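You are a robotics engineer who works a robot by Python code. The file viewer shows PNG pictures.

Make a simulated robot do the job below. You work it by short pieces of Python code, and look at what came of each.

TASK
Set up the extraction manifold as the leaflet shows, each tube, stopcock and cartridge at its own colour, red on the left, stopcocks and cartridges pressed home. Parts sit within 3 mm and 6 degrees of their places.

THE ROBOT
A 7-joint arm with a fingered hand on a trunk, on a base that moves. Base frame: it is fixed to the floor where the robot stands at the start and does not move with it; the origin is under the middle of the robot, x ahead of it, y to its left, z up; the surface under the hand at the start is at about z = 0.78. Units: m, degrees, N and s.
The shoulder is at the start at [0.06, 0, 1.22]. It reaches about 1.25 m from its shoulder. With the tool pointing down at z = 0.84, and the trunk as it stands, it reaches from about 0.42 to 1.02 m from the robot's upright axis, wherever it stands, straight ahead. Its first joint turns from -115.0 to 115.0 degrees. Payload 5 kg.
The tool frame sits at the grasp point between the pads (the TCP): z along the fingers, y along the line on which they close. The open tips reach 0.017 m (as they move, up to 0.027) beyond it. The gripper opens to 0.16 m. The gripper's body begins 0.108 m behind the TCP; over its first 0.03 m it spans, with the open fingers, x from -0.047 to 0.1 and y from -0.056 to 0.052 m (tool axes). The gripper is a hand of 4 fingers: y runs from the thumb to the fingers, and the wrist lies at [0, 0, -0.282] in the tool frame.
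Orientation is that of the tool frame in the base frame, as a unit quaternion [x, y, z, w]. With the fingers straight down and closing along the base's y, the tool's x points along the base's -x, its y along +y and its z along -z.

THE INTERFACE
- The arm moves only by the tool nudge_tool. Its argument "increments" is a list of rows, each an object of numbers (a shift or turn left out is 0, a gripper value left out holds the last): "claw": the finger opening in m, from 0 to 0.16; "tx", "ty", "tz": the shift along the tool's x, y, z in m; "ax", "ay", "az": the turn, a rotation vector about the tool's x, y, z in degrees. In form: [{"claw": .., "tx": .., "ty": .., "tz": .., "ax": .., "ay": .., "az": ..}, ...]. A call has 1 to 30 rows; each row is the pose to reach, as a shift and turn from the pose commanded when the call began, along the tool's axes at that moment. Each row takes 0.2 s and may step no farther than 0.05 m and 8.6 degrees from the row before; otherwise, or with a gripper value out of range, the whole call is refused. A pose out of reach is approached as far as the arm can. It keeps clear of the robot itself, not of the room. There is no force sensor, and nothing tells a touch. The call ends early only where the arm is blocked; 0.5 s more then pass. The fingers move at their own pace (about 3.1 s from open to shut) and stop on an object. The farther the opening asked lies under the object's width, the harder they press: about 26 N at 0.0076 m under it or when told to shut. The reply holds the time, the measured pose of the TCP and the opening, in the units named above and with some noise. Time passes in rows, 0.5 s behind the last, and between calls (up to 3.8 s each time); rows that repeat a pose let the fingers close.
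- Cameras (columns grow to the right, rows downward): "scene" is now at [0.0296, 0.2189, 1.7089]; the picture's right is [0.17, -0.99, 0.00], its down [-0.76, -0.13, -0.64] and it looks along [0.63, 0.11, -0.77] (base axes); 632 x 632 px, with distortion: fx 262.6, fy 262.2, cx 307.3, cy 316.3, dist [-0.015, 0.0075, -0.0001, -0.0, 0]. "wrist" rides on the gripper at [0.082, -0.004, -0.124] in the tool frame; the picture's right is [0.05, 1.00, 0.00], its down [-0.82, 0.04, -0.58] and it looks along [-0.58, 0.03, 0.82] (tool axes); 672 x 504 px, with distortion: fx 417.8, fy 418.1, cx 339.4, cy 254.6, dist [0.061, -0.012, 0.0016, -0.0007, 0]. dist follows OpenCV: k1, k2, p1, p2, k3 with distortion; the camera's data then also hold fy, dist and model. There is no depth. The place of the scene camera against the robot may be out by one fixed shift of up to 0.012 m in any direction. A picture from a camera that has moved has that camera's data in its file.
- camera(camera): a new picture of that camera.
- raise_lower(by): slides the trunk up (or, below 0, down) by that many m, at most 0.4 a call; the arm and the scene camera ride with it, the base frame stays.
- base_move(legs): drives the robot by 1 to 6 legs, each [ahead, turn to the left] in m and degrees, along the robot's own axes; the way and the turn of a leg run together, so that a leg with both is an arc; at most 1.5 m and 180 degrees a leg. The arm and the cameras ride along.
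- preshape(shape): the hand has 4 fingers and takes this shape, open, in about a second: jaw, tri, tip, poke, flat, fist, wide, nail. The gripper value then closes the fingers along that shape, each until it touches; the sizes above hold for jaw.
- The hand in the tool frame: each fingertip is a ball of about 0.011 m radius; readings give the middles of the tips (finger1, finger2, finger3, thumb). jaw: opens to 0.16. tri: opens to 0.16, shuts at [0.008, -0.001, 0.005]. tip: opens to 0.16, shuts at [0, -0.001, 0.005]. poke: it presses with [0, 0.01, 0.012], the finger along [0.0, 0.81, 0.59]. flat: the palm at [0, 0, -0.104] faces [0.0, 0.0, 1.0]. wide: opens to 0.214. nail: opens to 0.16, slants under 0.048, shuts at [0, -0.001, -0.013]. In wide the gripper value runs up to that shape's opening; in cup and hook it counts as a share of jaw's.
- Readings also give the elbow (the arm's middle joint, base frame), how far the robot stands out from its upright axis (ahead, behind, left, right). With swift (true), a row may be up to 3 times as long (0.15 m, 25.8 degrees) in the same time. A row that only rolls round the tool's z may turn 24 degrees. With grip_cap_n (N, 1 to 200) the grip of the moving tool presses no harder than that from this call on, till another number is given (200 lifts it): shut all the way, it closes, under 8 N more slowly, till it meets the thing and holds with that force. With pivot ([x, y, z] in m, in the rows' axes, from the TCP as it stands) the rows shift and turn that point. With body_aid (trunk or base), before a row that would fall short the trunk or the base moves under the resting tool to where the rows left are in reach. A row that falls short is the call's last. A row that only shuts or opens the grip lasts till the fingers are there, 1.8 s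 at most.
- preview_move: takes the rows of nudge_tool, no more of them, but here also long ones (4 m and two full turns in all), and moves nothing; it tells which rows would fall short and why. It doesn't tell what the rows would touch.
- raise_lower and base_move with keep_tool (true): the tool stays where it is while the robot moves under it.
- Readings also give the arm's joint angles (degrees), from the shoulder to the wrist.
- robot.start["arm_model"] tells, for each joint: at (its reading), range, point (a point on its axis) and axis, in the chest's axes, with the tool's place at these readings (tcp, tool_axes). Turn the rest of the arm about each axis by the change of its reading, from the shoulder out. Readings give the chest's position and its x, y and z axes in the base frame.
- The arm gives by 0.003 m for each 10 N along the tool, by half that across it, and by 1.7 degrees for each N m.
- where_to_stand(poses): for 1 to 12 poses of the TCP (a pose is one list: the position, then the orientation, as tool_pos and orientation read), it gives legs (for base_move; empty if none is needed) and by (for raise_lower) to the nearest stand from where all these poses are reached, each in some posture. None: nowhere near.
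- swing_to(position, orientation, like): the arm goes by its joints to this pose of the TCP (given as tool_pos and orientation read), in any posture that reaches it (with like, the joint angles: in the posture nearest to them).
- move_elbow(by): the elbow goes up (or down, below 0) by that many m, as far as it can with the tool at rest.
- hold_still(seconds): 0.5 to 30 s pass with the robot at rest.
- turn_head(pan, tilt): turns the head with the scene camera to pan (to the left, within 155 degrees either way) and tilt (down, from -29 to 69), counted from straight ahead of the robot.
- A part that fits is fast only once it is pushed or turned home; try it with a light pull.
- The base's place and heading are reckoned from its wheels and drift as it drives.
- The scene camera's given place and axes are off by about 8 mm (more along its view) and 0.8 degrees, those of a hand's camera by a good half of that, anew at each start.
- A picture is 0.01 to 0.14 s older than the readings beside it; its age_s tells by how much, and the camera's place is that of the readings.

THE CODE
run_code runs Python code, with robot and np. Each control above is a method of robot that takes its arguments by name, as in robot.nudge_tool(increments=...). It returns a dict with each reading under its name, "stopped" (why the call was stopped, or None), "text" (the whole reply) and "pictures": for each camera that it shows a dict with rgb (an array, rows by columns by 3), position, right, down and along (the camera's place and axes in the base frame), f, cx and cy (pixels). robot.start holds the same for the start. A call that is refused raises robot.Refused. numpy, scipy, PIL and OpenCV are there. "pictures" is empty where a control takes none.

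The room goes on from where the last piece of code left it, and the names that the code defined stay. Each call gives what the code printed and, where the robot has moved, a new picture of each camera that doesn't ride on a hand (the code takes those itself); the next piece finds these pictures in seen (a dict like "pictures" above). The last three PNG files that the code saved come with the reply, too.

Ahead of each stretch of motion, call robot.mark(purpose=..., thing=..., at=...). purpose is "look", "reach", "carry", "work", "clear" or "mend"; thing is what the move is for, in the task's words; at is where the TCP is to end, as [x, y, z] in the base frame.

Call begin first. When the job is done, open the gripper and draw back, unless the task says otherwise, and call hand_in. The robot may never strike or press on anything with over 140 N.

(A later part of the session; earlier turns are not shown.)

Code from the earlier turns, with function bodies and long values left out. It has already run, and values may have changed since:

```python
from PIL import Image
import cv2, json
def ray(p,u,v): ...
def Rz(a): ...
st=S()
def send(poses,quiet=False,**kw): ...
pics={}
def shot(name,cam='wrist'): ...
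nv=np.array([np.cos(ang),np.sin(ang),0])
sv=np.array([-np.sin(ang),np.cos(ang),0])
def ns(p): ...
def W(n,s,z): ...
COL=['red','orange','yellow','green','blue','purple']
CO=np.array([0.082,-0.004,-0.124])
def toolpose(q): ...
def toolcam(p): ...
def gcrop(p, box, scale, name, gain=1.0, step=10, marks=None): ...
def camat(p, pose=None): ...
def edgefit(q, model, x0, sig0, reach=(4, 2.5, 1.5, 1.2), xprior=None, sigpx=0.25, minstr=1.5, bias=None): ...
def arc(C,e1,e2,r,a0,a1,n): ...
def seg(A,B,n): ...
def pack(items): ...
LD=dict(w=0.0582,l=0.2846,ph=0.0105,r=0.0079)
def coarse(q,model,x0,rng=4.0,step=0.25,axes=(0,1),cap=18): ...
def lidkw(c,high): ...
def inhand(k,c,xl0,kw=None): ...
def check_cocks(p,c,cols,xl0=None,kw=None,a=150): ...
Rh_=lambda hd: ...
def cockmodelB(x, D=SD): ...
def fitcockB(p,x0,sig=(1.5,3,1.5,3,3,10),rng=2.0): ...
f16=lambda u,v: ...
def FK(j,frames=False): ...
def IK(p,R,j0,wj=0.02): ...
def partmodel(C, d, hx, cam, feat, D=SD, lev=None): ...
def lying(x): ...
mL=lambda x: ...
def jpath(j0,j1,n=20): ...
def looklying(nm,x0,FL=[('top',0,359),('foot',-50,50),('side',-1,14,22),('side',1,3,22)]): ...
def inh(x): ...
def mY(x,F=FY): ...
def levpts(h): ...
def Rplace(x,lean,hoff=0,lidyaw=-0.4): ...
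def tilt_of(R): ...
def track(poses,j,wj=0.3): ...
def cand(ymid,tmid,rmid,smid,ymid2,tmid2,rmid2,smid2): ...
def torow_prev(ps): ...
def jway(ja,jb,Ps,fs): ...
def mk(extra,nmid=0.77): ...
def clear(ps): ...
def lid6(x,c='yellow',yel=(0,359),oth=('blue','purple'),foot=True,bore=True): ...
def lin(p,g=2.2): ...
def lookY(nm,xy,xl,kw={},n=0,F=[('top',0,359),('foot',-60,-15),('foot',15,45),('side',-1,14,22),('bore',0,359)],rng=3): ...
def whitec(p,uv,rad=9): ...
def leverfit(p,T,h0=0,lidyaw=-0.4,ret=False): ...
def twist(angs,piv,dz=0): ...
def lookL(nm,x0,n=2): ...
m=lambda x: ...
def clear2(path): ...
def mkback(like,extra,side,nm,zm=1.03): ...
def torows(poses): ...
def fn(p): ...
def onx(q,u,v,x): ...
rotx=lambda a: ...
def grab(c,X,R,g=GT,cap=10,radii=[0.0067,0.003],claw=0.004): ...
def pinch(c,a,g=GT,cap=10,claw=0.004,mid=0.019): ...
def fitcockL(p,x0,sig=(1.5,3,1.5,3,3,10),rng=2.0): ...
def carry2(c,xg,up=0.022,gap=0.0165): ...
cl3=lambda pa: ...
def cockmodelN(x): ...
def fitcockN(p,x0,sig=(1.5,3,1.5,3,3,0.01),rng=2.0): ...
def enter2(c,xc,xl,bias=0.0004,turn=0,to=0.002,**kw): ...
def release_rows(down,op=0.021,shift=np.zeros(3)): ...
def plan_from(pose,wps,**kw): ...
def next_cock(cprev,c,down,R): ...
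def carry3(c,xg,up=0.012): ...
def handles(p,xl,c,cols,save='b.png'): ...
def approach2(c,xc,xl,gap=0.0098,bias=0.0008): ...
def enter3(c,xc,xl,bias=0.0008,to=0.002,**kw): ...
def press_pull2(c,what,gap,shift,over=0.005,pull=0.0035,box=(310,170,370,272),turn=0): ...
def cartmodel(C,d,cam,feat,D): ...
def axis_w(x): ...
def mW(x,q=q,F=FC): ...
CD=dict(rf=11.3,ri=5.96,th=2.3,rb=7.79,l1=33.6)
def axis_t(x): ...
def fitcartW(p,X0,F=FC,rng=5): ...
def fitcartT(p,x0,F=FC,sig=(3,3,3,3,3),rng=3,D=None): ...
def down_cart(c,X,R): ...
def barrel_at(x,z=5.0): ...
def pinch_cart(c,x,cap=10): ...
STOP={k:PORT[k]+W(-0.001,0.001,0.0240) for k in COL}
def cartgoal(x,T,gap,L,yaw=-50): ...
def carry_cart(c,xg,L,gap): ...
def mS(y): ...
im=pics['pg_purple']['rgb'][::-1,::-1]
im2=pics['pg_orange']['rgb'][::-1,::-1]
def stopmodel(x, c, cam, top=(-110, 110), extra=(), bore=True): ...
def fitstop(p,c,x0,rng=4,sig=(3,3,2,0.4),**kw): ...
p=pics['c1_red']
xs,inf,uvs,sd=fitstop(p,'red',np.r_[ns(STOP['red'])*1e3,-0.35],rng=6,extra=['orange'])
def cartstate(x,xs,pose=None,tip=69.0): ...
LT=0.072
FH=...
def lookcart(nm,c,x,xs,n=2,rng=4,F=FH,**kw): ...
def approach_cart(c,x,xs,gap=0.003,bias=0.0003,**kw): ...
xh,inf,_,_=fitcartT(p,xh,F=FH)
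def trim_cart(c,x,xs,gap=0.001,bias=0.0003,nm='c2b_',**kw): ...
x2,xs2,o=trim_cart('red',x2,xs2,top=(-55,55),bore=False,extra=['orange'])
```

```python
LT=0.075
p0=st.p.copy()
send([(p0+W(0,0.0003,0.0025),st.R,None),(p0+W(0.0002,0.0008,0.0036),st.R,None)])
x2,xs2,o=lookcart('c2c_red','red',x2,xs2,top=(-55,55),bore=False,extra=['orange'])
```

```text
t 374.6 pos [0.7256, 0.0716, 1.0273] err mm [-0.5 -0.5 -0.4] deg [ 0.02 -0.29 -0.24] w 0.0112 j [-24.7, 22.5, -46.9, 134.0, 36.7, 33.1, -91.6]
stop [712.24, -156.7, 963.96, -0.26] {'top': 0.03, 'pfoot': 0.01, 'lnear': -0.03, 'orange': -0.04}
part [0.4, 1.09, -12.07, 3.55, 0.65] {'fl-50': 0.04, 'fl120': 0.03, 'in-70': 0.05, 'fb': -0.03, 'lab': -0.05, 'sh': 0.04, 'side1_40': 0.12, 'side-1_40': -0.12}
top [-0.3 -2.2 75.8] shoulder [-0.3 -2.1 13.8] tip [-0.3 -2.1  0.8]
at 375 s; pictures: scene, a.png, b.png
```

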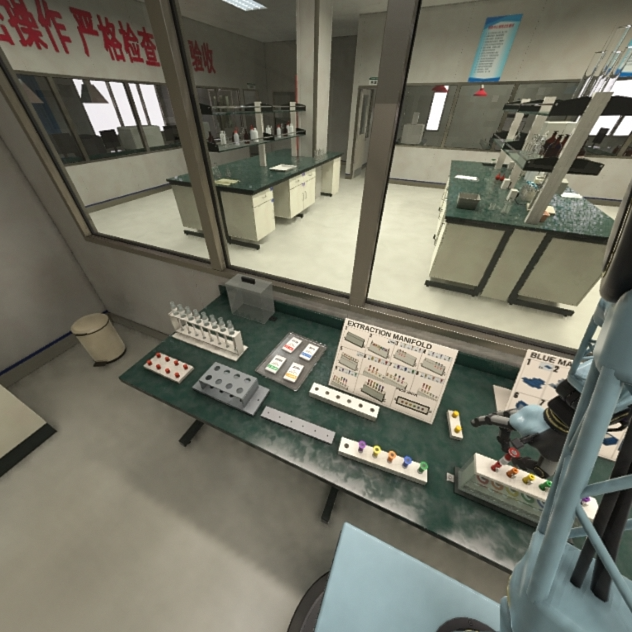

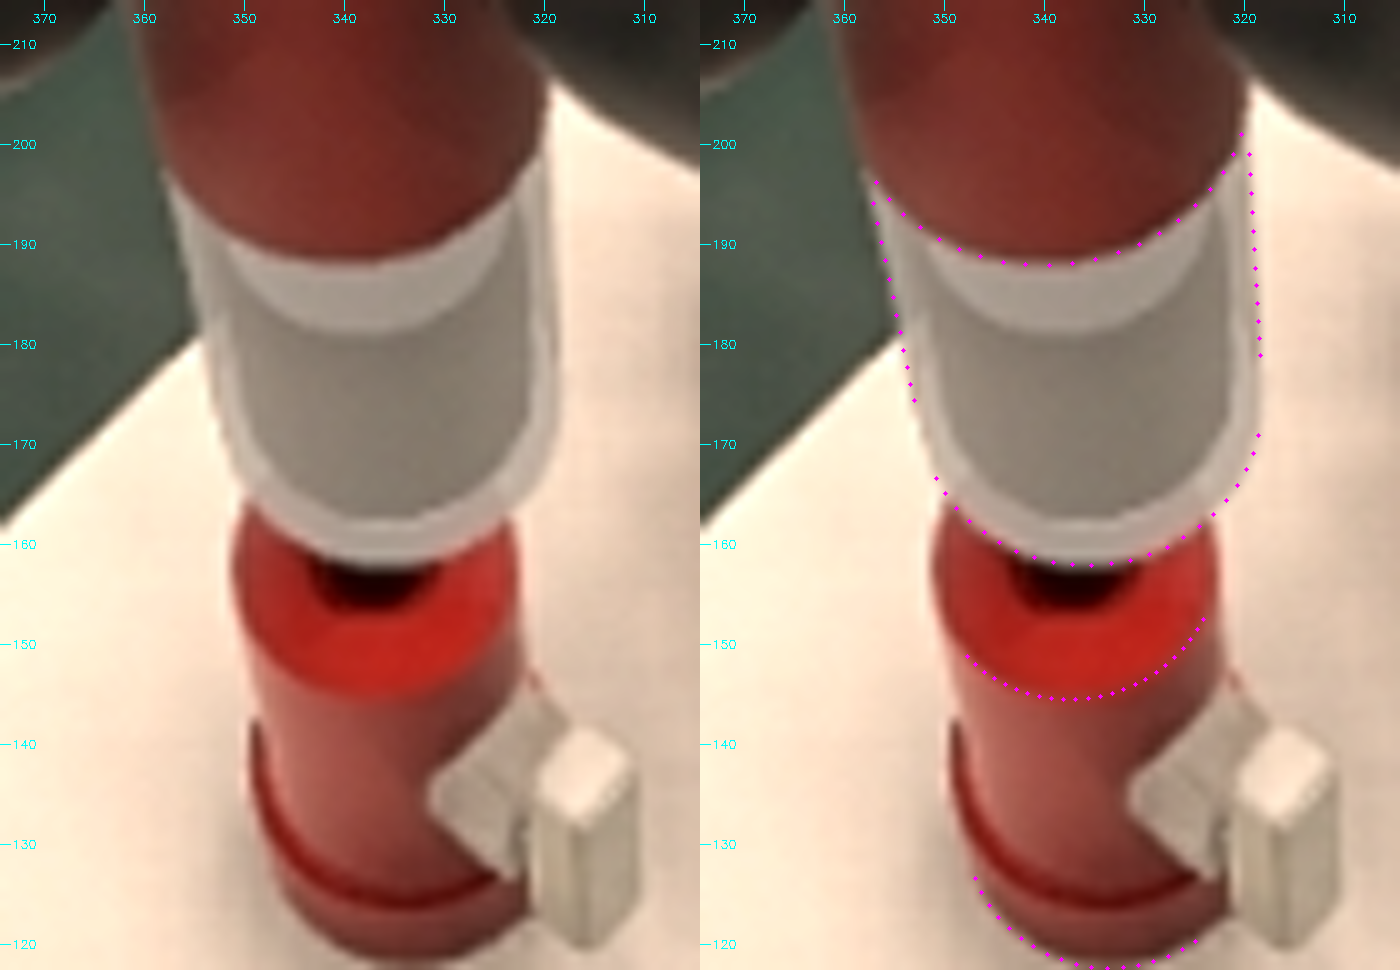

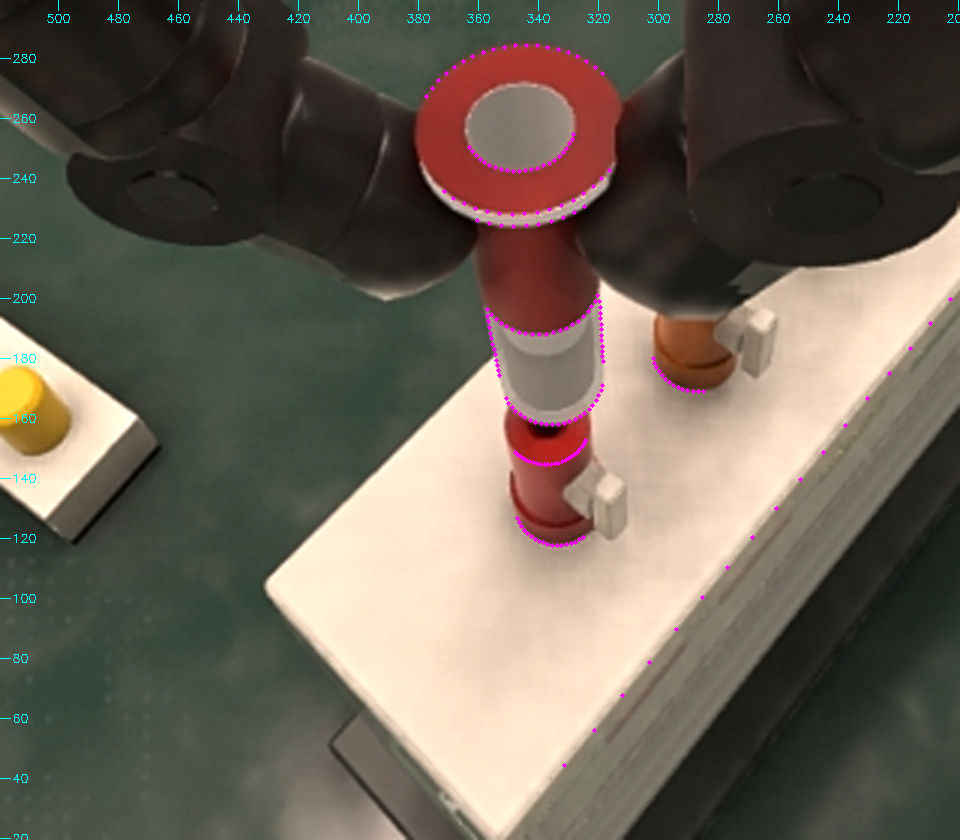

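```python
def armerr(p):
    q=toolpose(p) if False else None
    tp,tR=p['cmd']; return ns(np.array(p['position'])-(tp+tR.apply(CO)))*1e3
for k in ['c1_red','c2_red','c2b_red','c2c_red']: print(k,armerr(pics[k]).round(1))
def shift_cart(c,x,xs,gap,nm,bias=0.0003,**kw):
    o=cartstate(x,xs,None,LT*1e3); P=st.p-o[2]+[0,0,gap]+st.R.apply([bias,0,0])*[1,1,0]
    send([(P,st.R,None)])
    return lookcart(nm+c,c,x,xs,**kw)
KS=dict(top=(-55,55),bore=False,extra=['orange'])
x2,xs2,o=shift_cart('red',x2,xs2,0.0014,'c2d_',**KS); print(armerr(pics['c2d_red']).round(1))
```

```text
c1_red [ 1.2  3.5 -0.8]
c2_red [-0.   1.9 -1. ]
c2b_red [-0.2 -1.4 -0.1]
c2c_red [-2.2 -0.7 -1.3]
top [-0.3 -2.2 75.8] shoulder [-0.3 -2.1 13.8] tip [-0.3 -2.1  0.8]
t 375.1 pos [0.7261, 0.0735, 1.0282] err mm [ 0.6 -0.8 -0.1] deg [ 0.02 -0.29 -0.24] w 0.0112 j [-25.1, 22.4, -47.0, 134.0, 36.5, 33.1, -91.2]
stop [711.91, -156.82, 963.88, -0.26] {'top': 0.04, 'pfoot': -0.04, 'lnear': -0.02, 'orange': -0.08}
part [0.39, 1.1, -12.06, 3.57, 0.65] {'fl-50': 0.02, 'fl120': 0.04, 'in-70': 0.04, 'fb': -0.05, 'lab': -0.08, 'sh': 0.02, 'side1_40': 0.08, 'side-1_40': -0.07}
top [ 0.1  0.2 76.5] shoulder [ 0.1  0.3 14.5] tip [0.1 0.3 1.5]
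[-0.9 -1.   0.2]
at 375 s; pictures: scene, a.png, b.png
```

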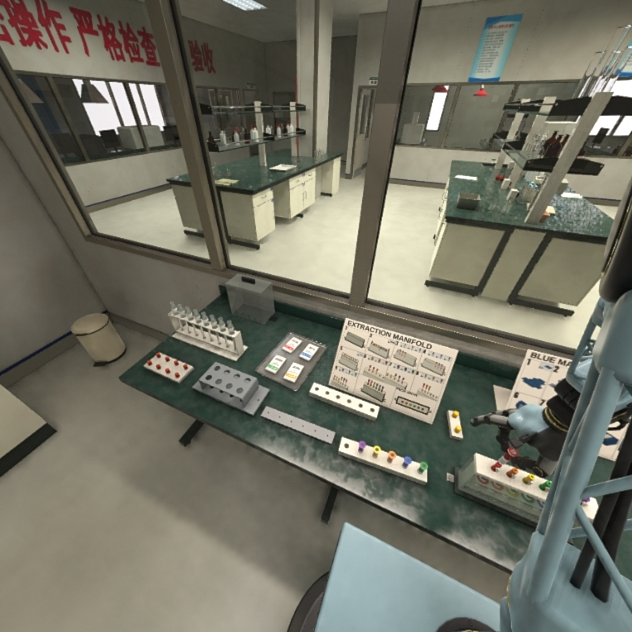

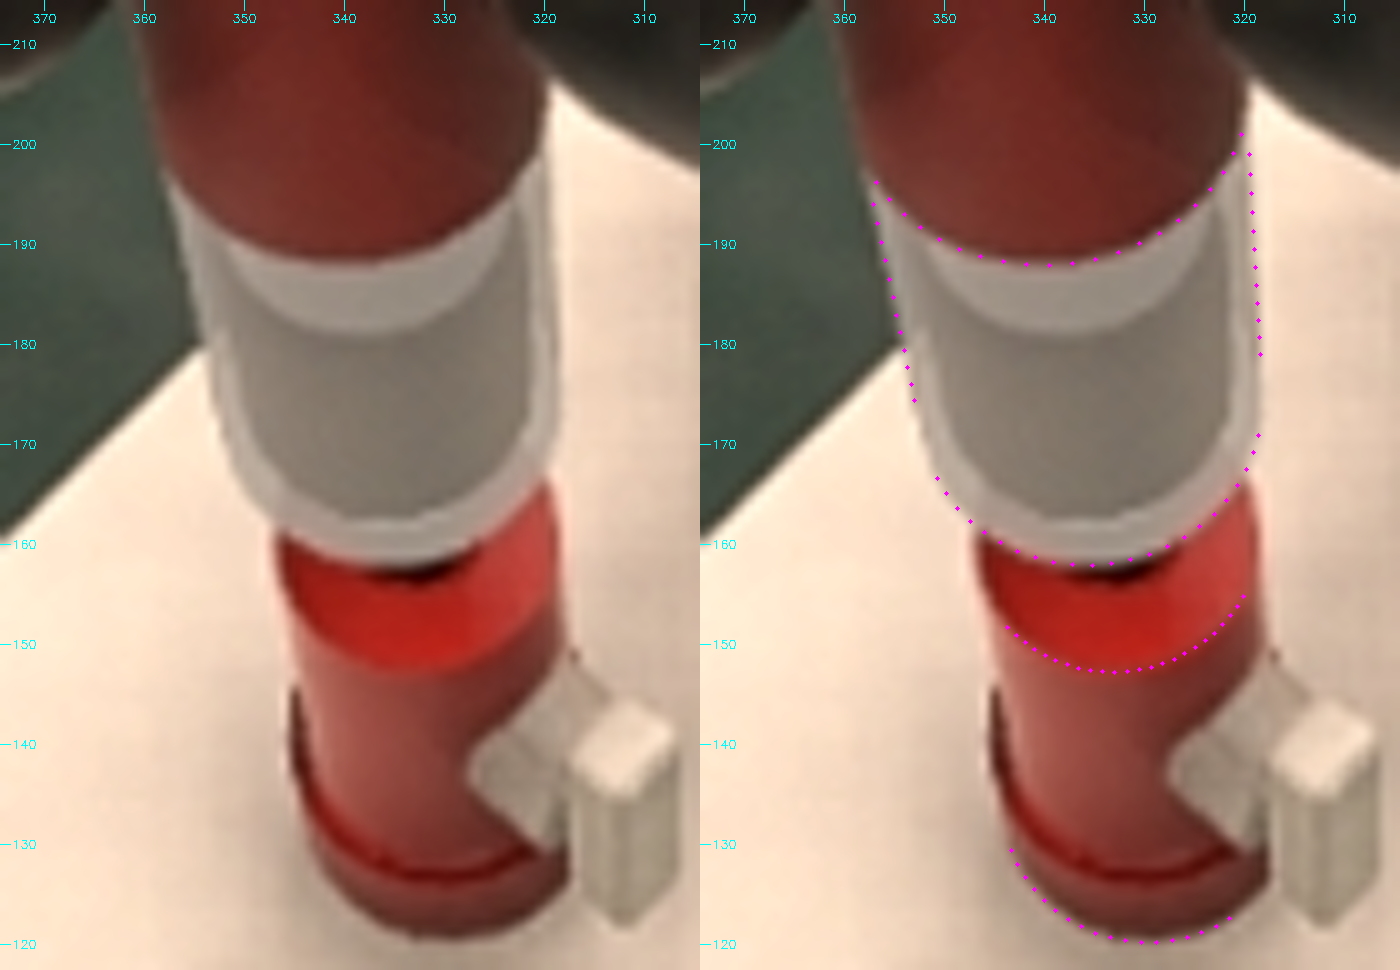

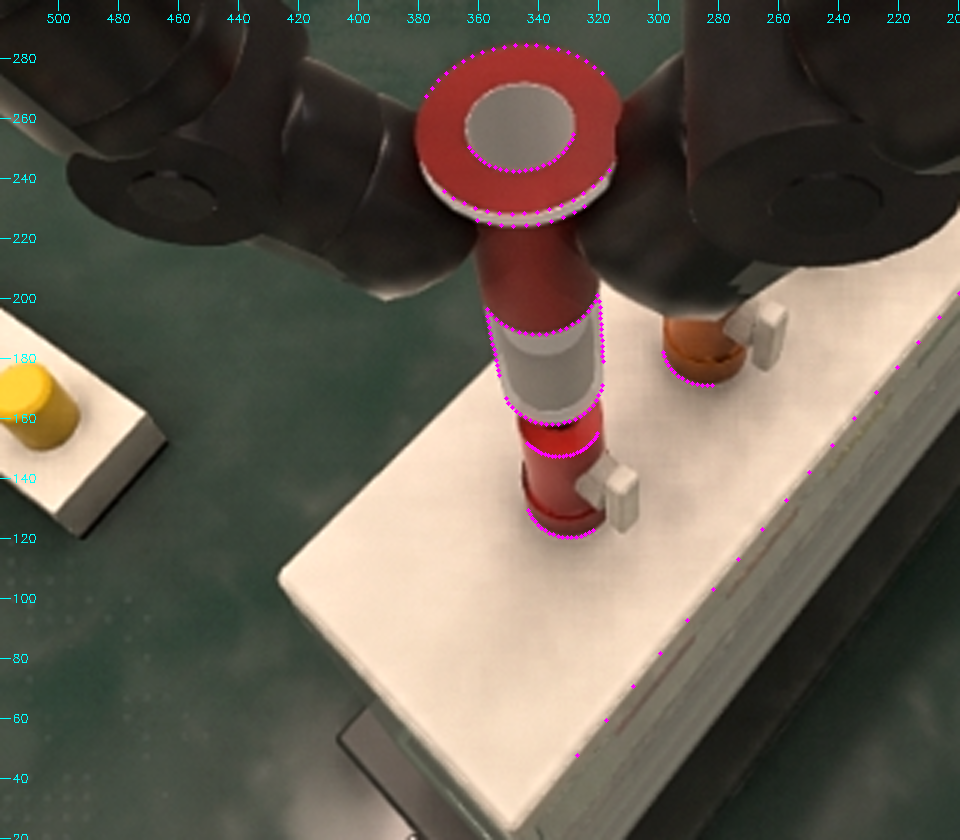

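```python
p0=st.p.copy()
send([(p0+W(-0.0002,-0.0002,-0.002),st.R,None),(p0+W(-0.0002,-0.0002,-0.004),st.R,None),(p0+W(-0.0002,-0.0002,-0.0058),st.R,None)])
x3,xs3,o=lookcart('c3_red','red',x2,xs2,top=(-45,45),bore=False,extra=['orange']); print(armerr(pics['c3_red']).round(1))
```

```text
t 376.0 pos [0.7245, 0.0736, 1.0237] err mm [-0.8 -0.5  1.2] deg [ 0.02 -0.29 -0.24] w 0.0112 j [-24.4, 22.8, -46.2, 134.1, 37.2, 32.6, -91.9]
stop [712.07, -157.4, 961.7, -0.28] {'top': 0.01, 'pfoot': 0.01, 'lnear': -0.02, 'orange': -0.05}
part [0.29, 1.26, -12.7, 4.08, 1.33] {'fl-50': 0.09, 'fl120': 0.02, 'in-70': 0.04, 'fb': -0.04, 'lab': -0.07, 'sh': 0.0, 'side1_40': 0.13, 'side-1_40': -0.12}
top [-0.1  0.6 73.5] shoulder [-1.   0.9 11.5] tip [-1.2  1.  -1.5]
[-1.8 -0.3  0.5]
at 376 s; pictures: scene, a.png, b.png
```

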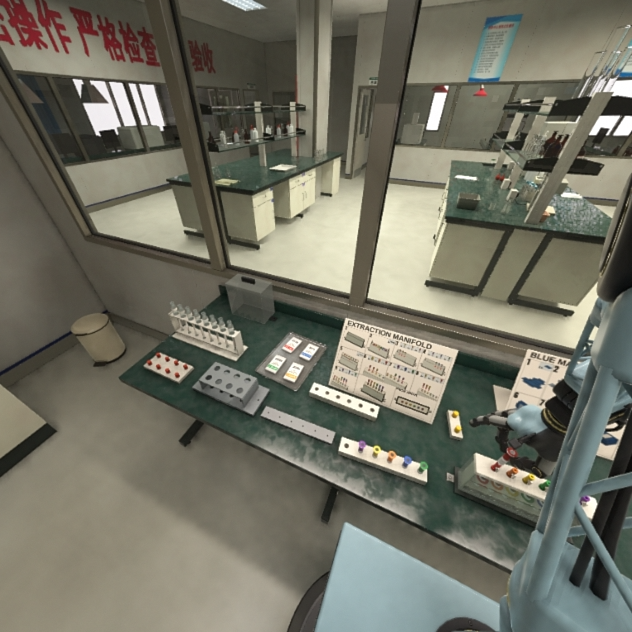

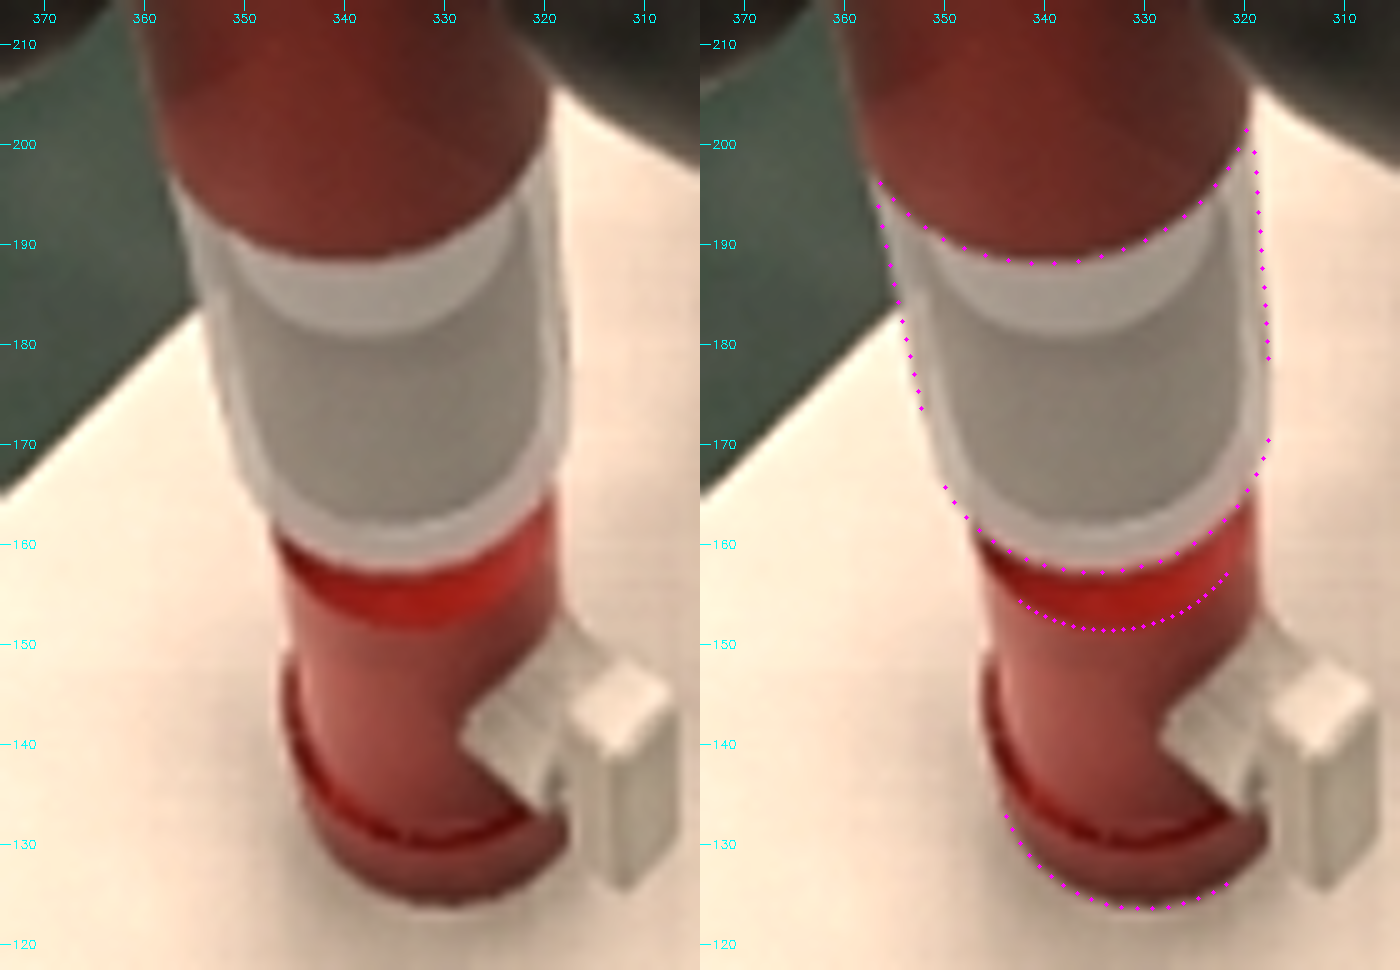

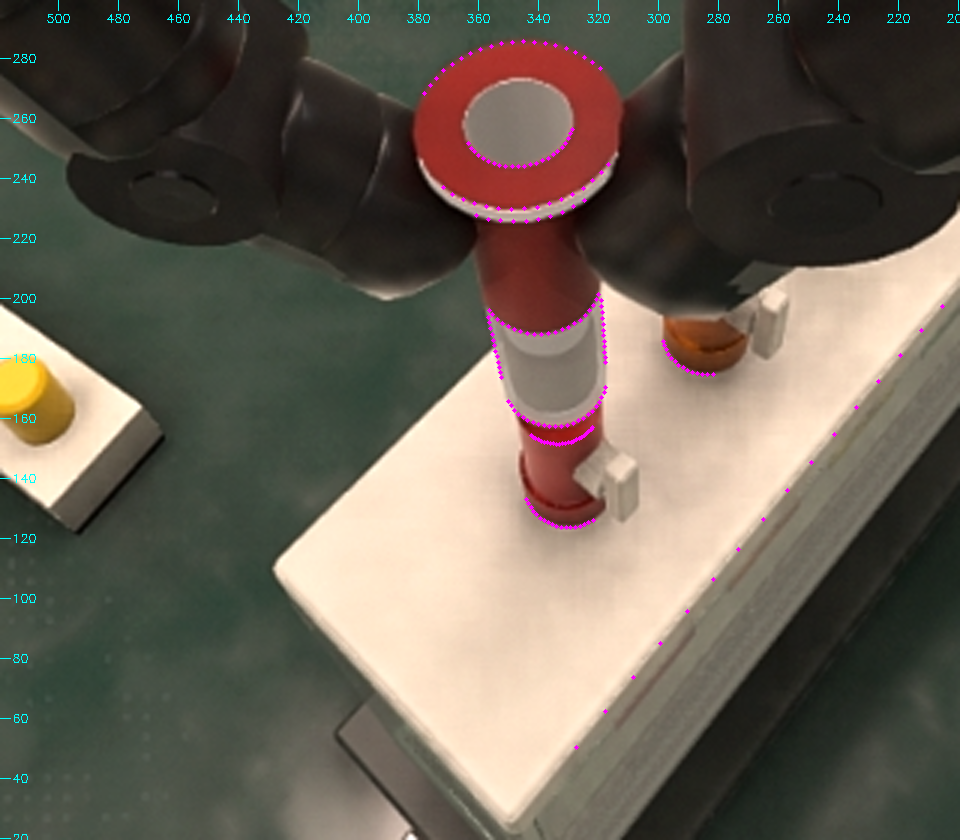

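```python
robot.mark(purpose='work',thing='red cartridge (press home)',at=list(st.p-[0,0,0.009]))
p0=st.p.copy()
send([(p0+W(-0.0003,0.0002,-0.0015),st.R,None),(p0+W(-0.0005,0.0003,-0.003),st.R,None)])
x4,xs4,o=lookcart('c4_red','red',x3,xs3-[0,0,1,0],top=(-45,45),bore=False,extra=['orange']); print(armerr(pics['c4_red']).round(1),st.last['fingertips'])
```

```text
t 376.7 pos [0.7243, 0.074, 1.0209] err mm [-0.5 -0.2  1.4] deg [-0.2  -0.23 -0.14] w 0.0112 j [-24.2, 23.0, -45.8, 134.2, 37.6, 32.2, -92.2]
stop [712.02, -157.79, 960.86, -0.36] {'top': -0.08, 'pfoot': 0.08, 'lnear': -0.03, 'orange': 0.01}
part [0.35, 1.48, -13.24, 4.3, 0.68] {'fl-50': 0.12, 'fl120': 0.04, 'in-70': -0.0, 'fb': 0.03, 'lab': -0.13, 'sh': 0.05, 'side1_40': 0.16, 'side-1_40': -0.15}
top [-0.4  1.5 71.9] shoulder [-1.1  1.1  9.9] tip [-1.2  1.  -3.1]
[-0.9 -1.   1.8] [[0.0298, 0.0937, 0.0045], [0.0003, 0.0148, 0.0063], [-0.0299, 0.0949, 0.0051], [-0.0002, -0.0183, 0.0043]]
at 377 s; pictures: scene, a.png, b.png
```

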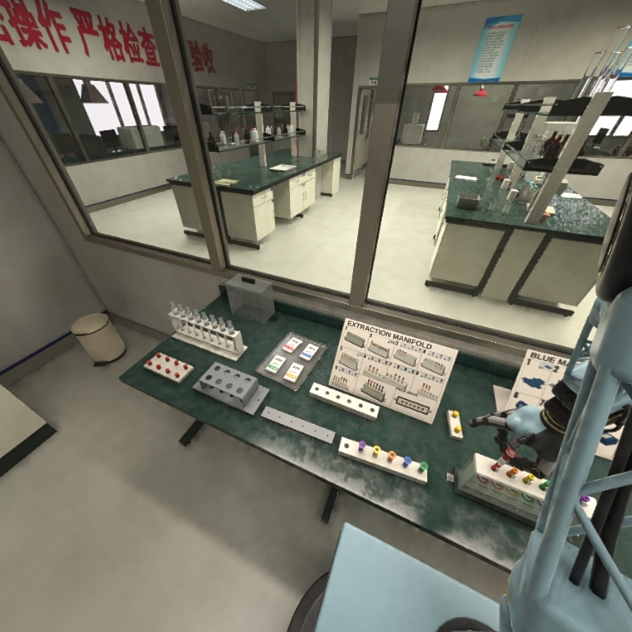

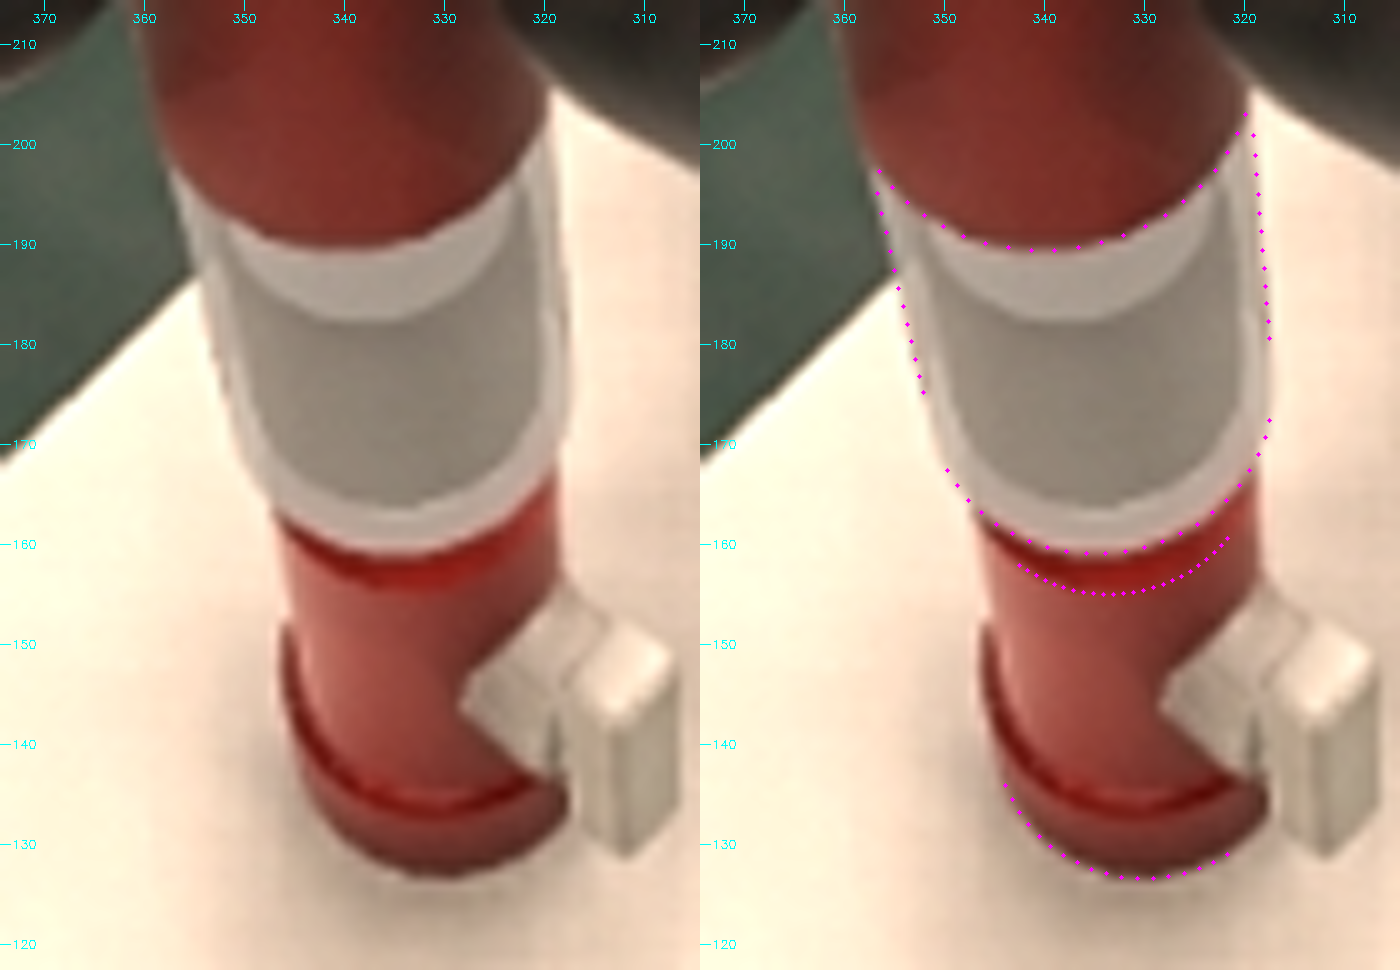

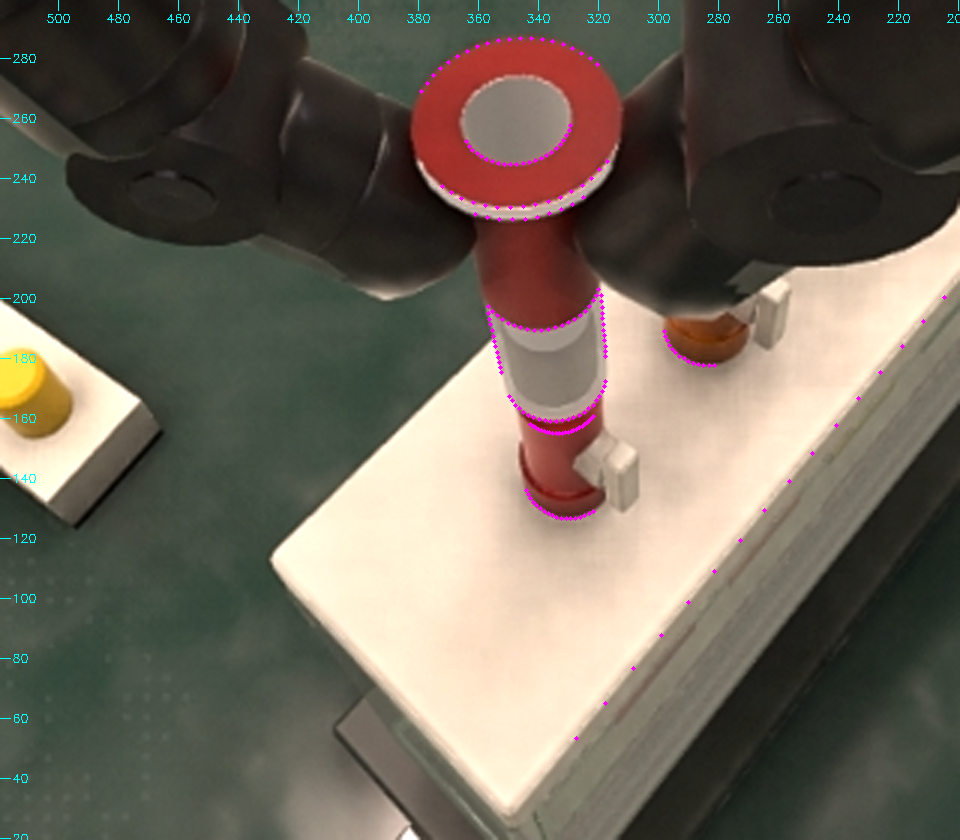

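```python
p0=st.p.copy()
send([(p0+W(-0.0002,0.0002,-0.002),st.R,None),(p0+W(-0.0003,0.0003,-0.004),st.R,None),(p0+W(-0.0003,0.0003,-0.005),st.R,None)])
x5,xs5,o=lookcart('c5_red','red',x4,xs4-[0,0,2,0],top=None,bore=False,extra=['orange']); print(armerr(pics['c5_red']).round(1),st.last['fingertips'])
```

```text
t 377.5 pos [0.725, 0.0732, 1.0166] err mm [ 0.6 -1.2  2.1] deg [-0.09 -0.26 -0.25] w 0.0112 j [-23.4, 23.4, -45.1, 134.3, 38.3, 31.8, -92.8]
stop [711.37, -156.99, 960.71, -0.33] {'pfoot': 0.0, 'lnear': -0.01, 'orange': -0.03}
part [0.31, 1.64, -13.82, 4.4, 1.14] {'fl-50': 0.05, 'fl120': 0.02, 'in-70': 0.03, 'fb': -0.03, 'lab': -0.09, 'sh': 0.1, 'side1_40': 0.11, 'side-1_40': -0.13}
top [ 0.   1.  67.6] shoulder [-1.   0.9  5.6] tip [-1.2  0.9 -7.4]
[-0.2 -0.6  0.5] [[0.0298, 0.0937, 0.0045], [0.0003, 0.0148, 0.0063], [-0.0299, 0.0949, 0.0051], [0.0001, -0.0167, 0.003]]
at 378 s; pictures: scene, a.png, b.png
```

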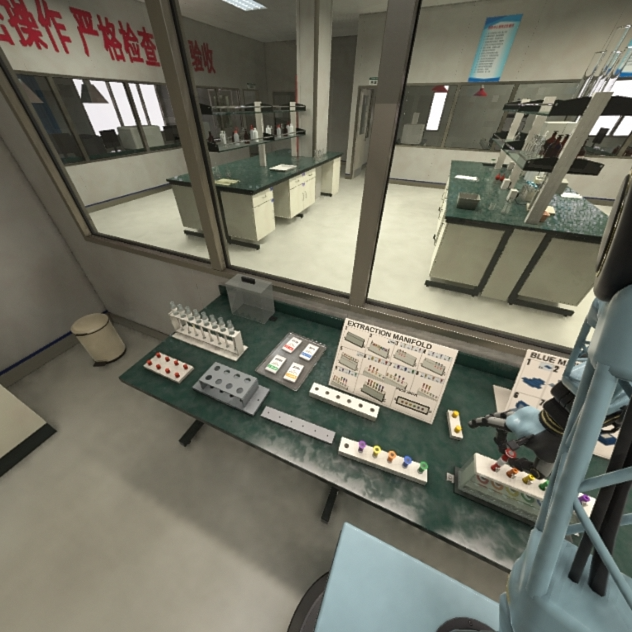

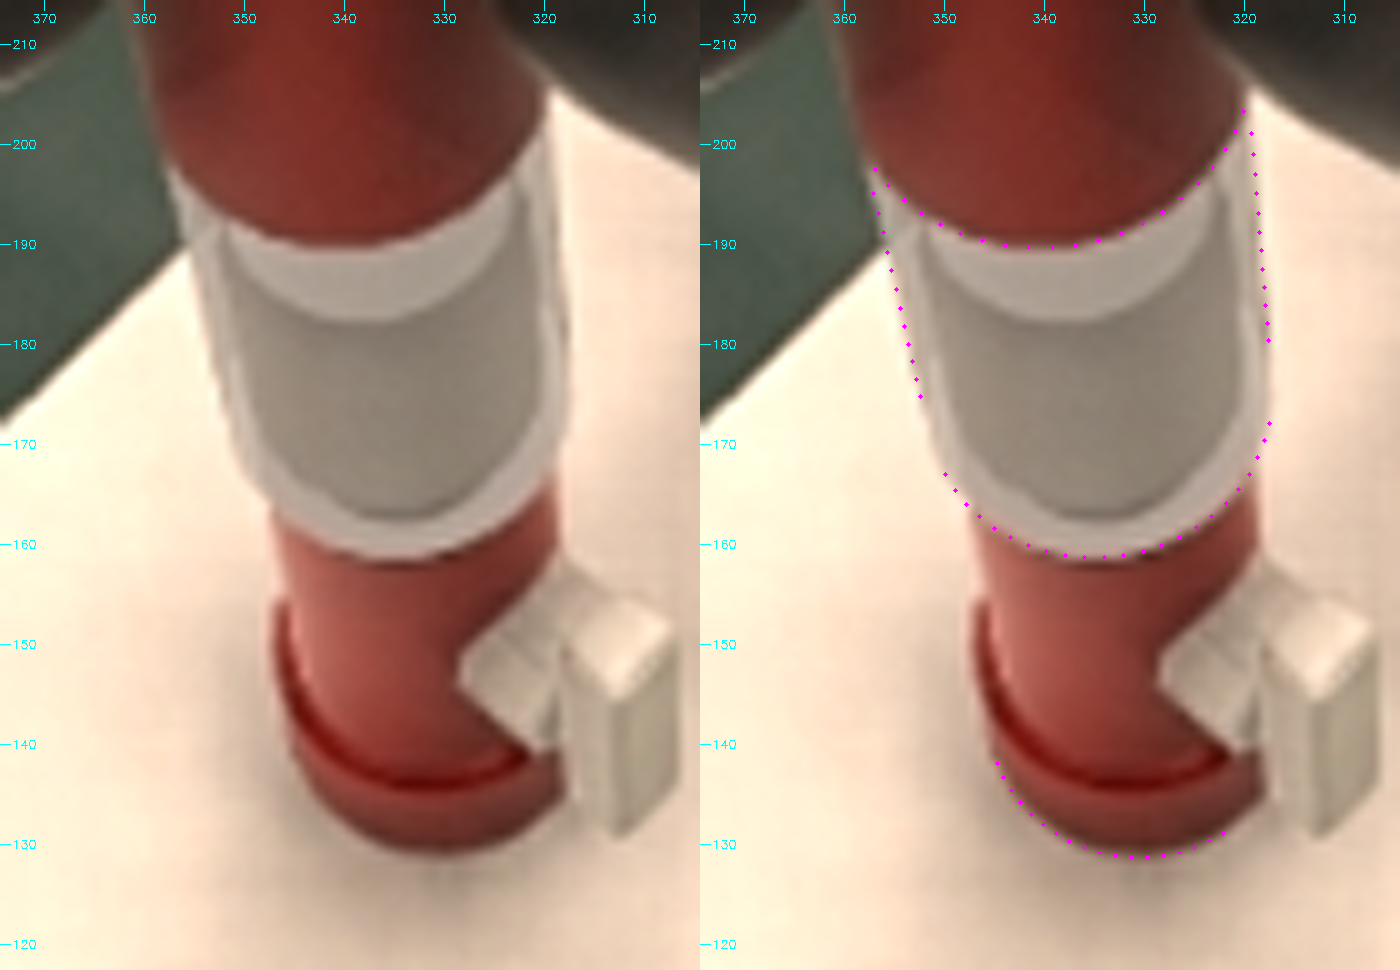

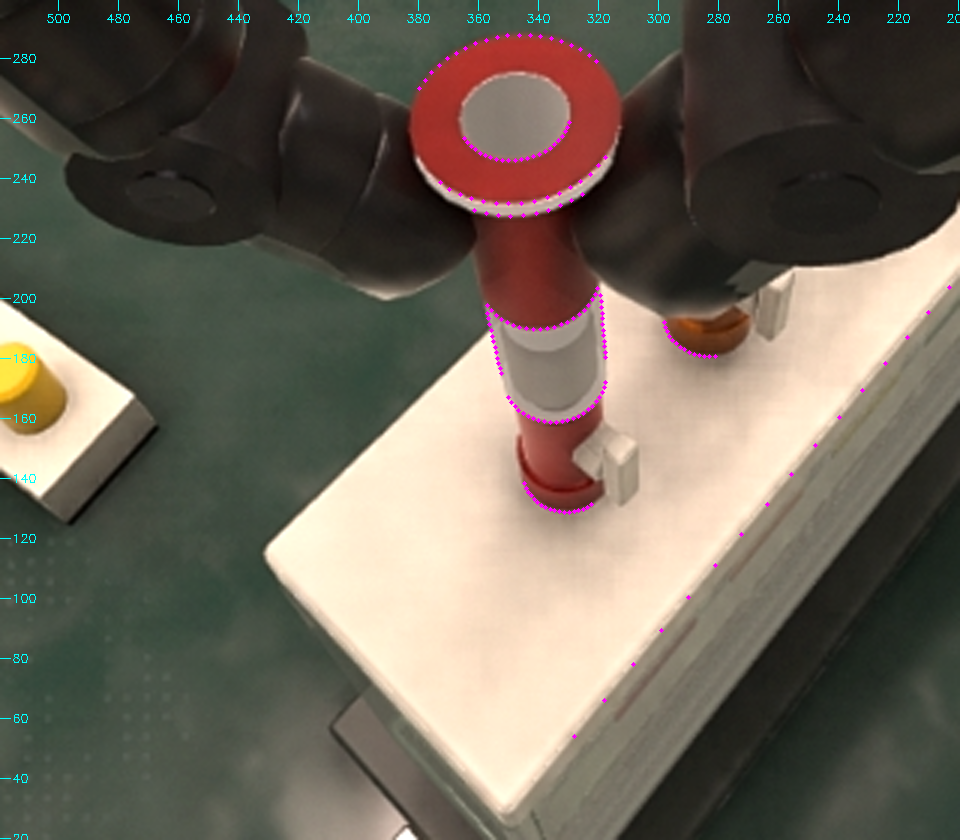

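```python
p0=st.p.copy()
send([(p0+W(-0.0002,0,-0.002),st.R,None),(p0+W(-0.0003,0,-0.004),st.R,None),(p0+W(-0.0003,0,-0.004),st.R,None)])
x6,xs6,o=lookcart('c6_red','red',x5,xs5-[0,0,2,0],top=None,bore=False,extra=['orange']); print(armerr(pics['c6_red']).round(1),st.last['fingertips'])
```

```text
t 378.5 pos [0.7227, 0.0726, 1.0098] err mm [-1.4 -1.7 -0.7] deg [-0.06 -0.15 -0.13] w 0.01 j [-22.4, 23.9, -44.0, 134.6, 39.4, 31.1, -94.0]
stop [712.15, -156.66, 962.94, -0.36] {'pfoot': 0.02, 'lnear': -0.01, 'orange': -0.01}
part [2.11, 2.59, -15.23, 4.35, -2.93] {'fl-50': 0.19, 'fl120': 0.0, 'in-70': 0.12, 'fb': -0.63, 'lab': 0.35, 'sh': -0.02, 'side1_40': 0.05, 'side-1_40': -0.71}
top [-1.6  2.6 62.9] shoulder [ 0.3 -0.8  1. ] tip [  0.7  -1.5 -12. ]
[-1.4 -3.  -0.5] [[0.0298, 0.0937, 0.0045], [-0.0003, 0.011, 0.0036], [-0.0299, 0.0949, 0.0051], [0.0, -0.0158, 0.0026]]
at 379 s; pictures: scene, a.png, b.png
```

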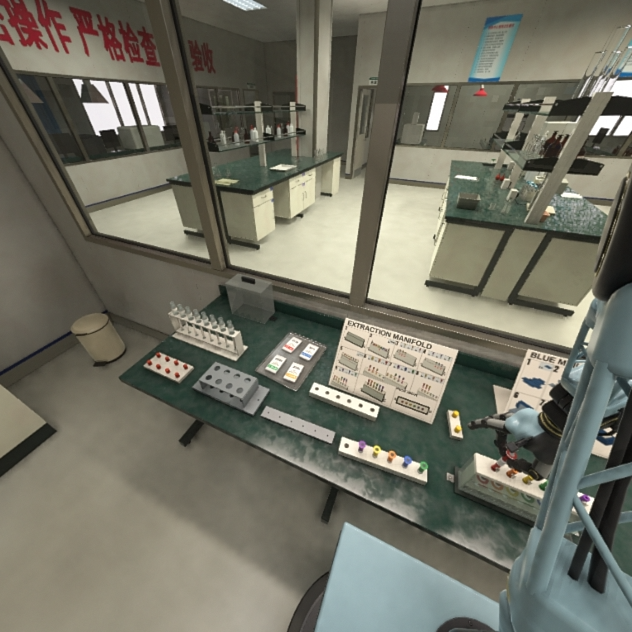

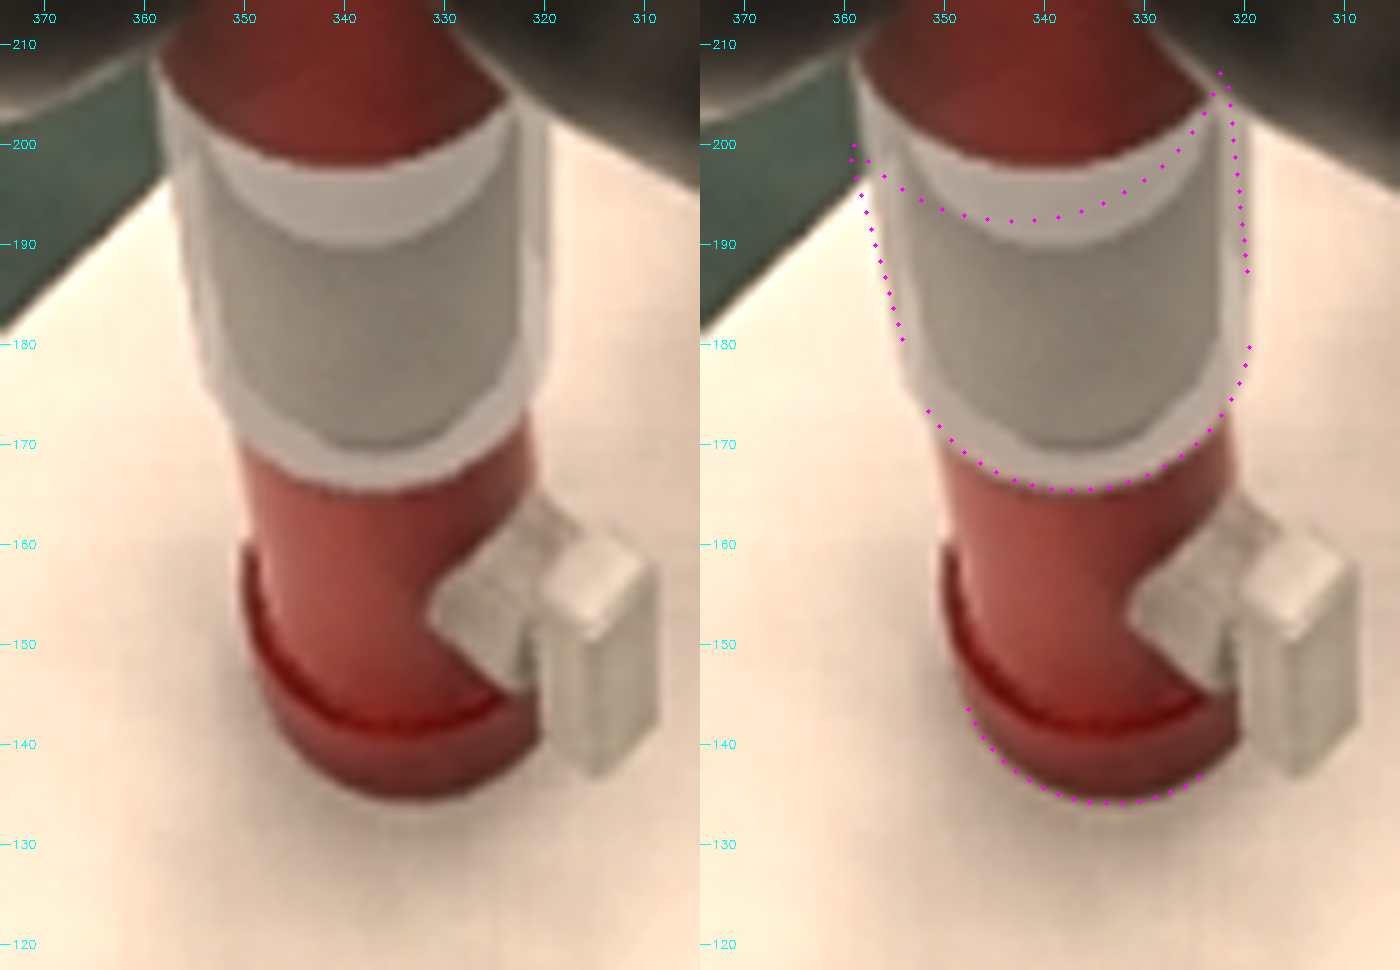

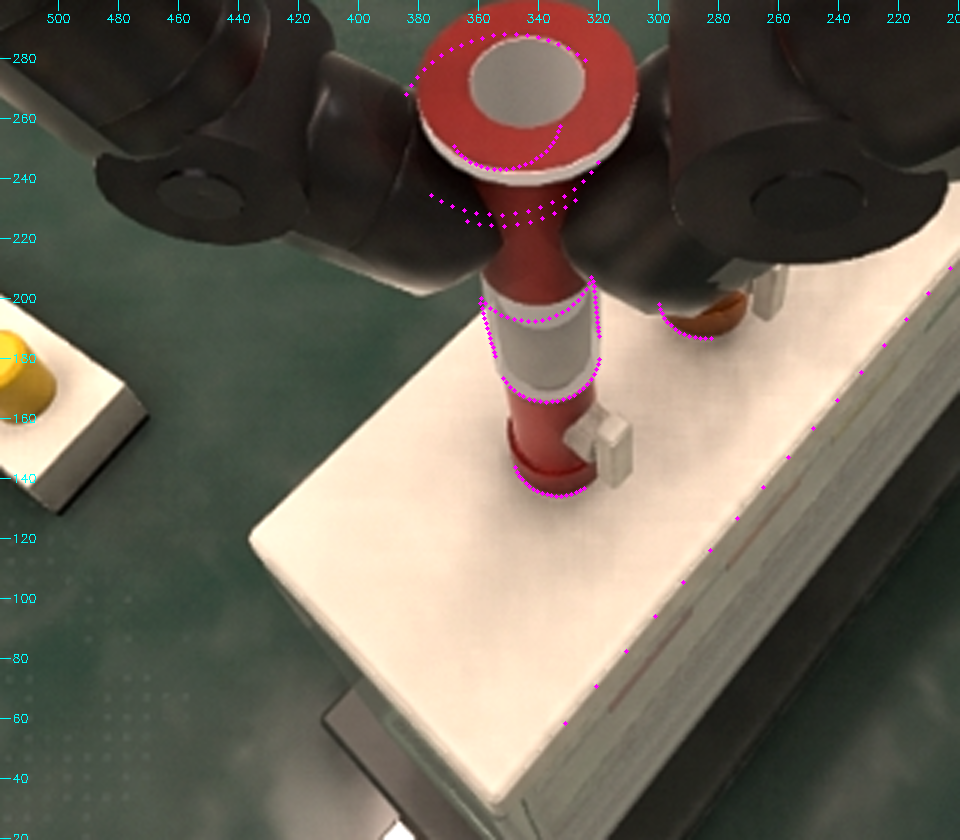

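```python
p=pics['c6_red']; TC=toolcam(p)
F6=[('fl',0,359),('in',-70,70),('fb',-30,30),('lab',-45,45),('ring',-70,70,'sh'),('side',1,42,58,'rl'),('side',-1,42,58,'rl')]
o_,d_=ray(TC,343.5,272); X0=(o_+d_*(-0.0195-o_[2])/d_[2])*1e3; print(X0)
x6,inf,uv,sd=fitcartT(p,np.r_[X0,3,1],F=F6,rng=3); print(x6.round(2),inf); cartstate(x6,xs6,p['cmd'],75)
shot('c6b_red'); p2=shot('c6b_red'); x6b,inf,uv2,sd=fitcartT(p2,x6,F=F6,rng=3); print(x6b.round(2),inf)
Image.fromarray(np.hstack([gcrop(pics['c5_red'],(280,125,410,310),5,None,1.5),gcrop(p2,(280,125,410,310),5,None,1.5,marks=uv2)])).save('a.png')
```

```text
[  0.21232359   0.15477142 -19.5       ]
[  0.54   0.27 -20.2    2.07   0.62] {'fl0': 0.04, 'in-70': 0.02, 'fb': -0.04, 'lab': -0.12, 'sh': 0.07, 'side1_42': 0.18, 'side-1_42': -0.07}
top [-2.6 -0.2 67.7] shoulder [-1.3  0.9  5.7] tip [-1.1  1.1 -7.3]
[  0.53   0.27 -20.19   2.07   0.62] {'fl0': 0.03, 'in-70': 0.01, 'fb': -0.04, 'lab': -0.12, 'sh': 0.07, 'side1_42': 0.17, 'side-1_42': -0.07}
at 379 s; pictures: a.png
```

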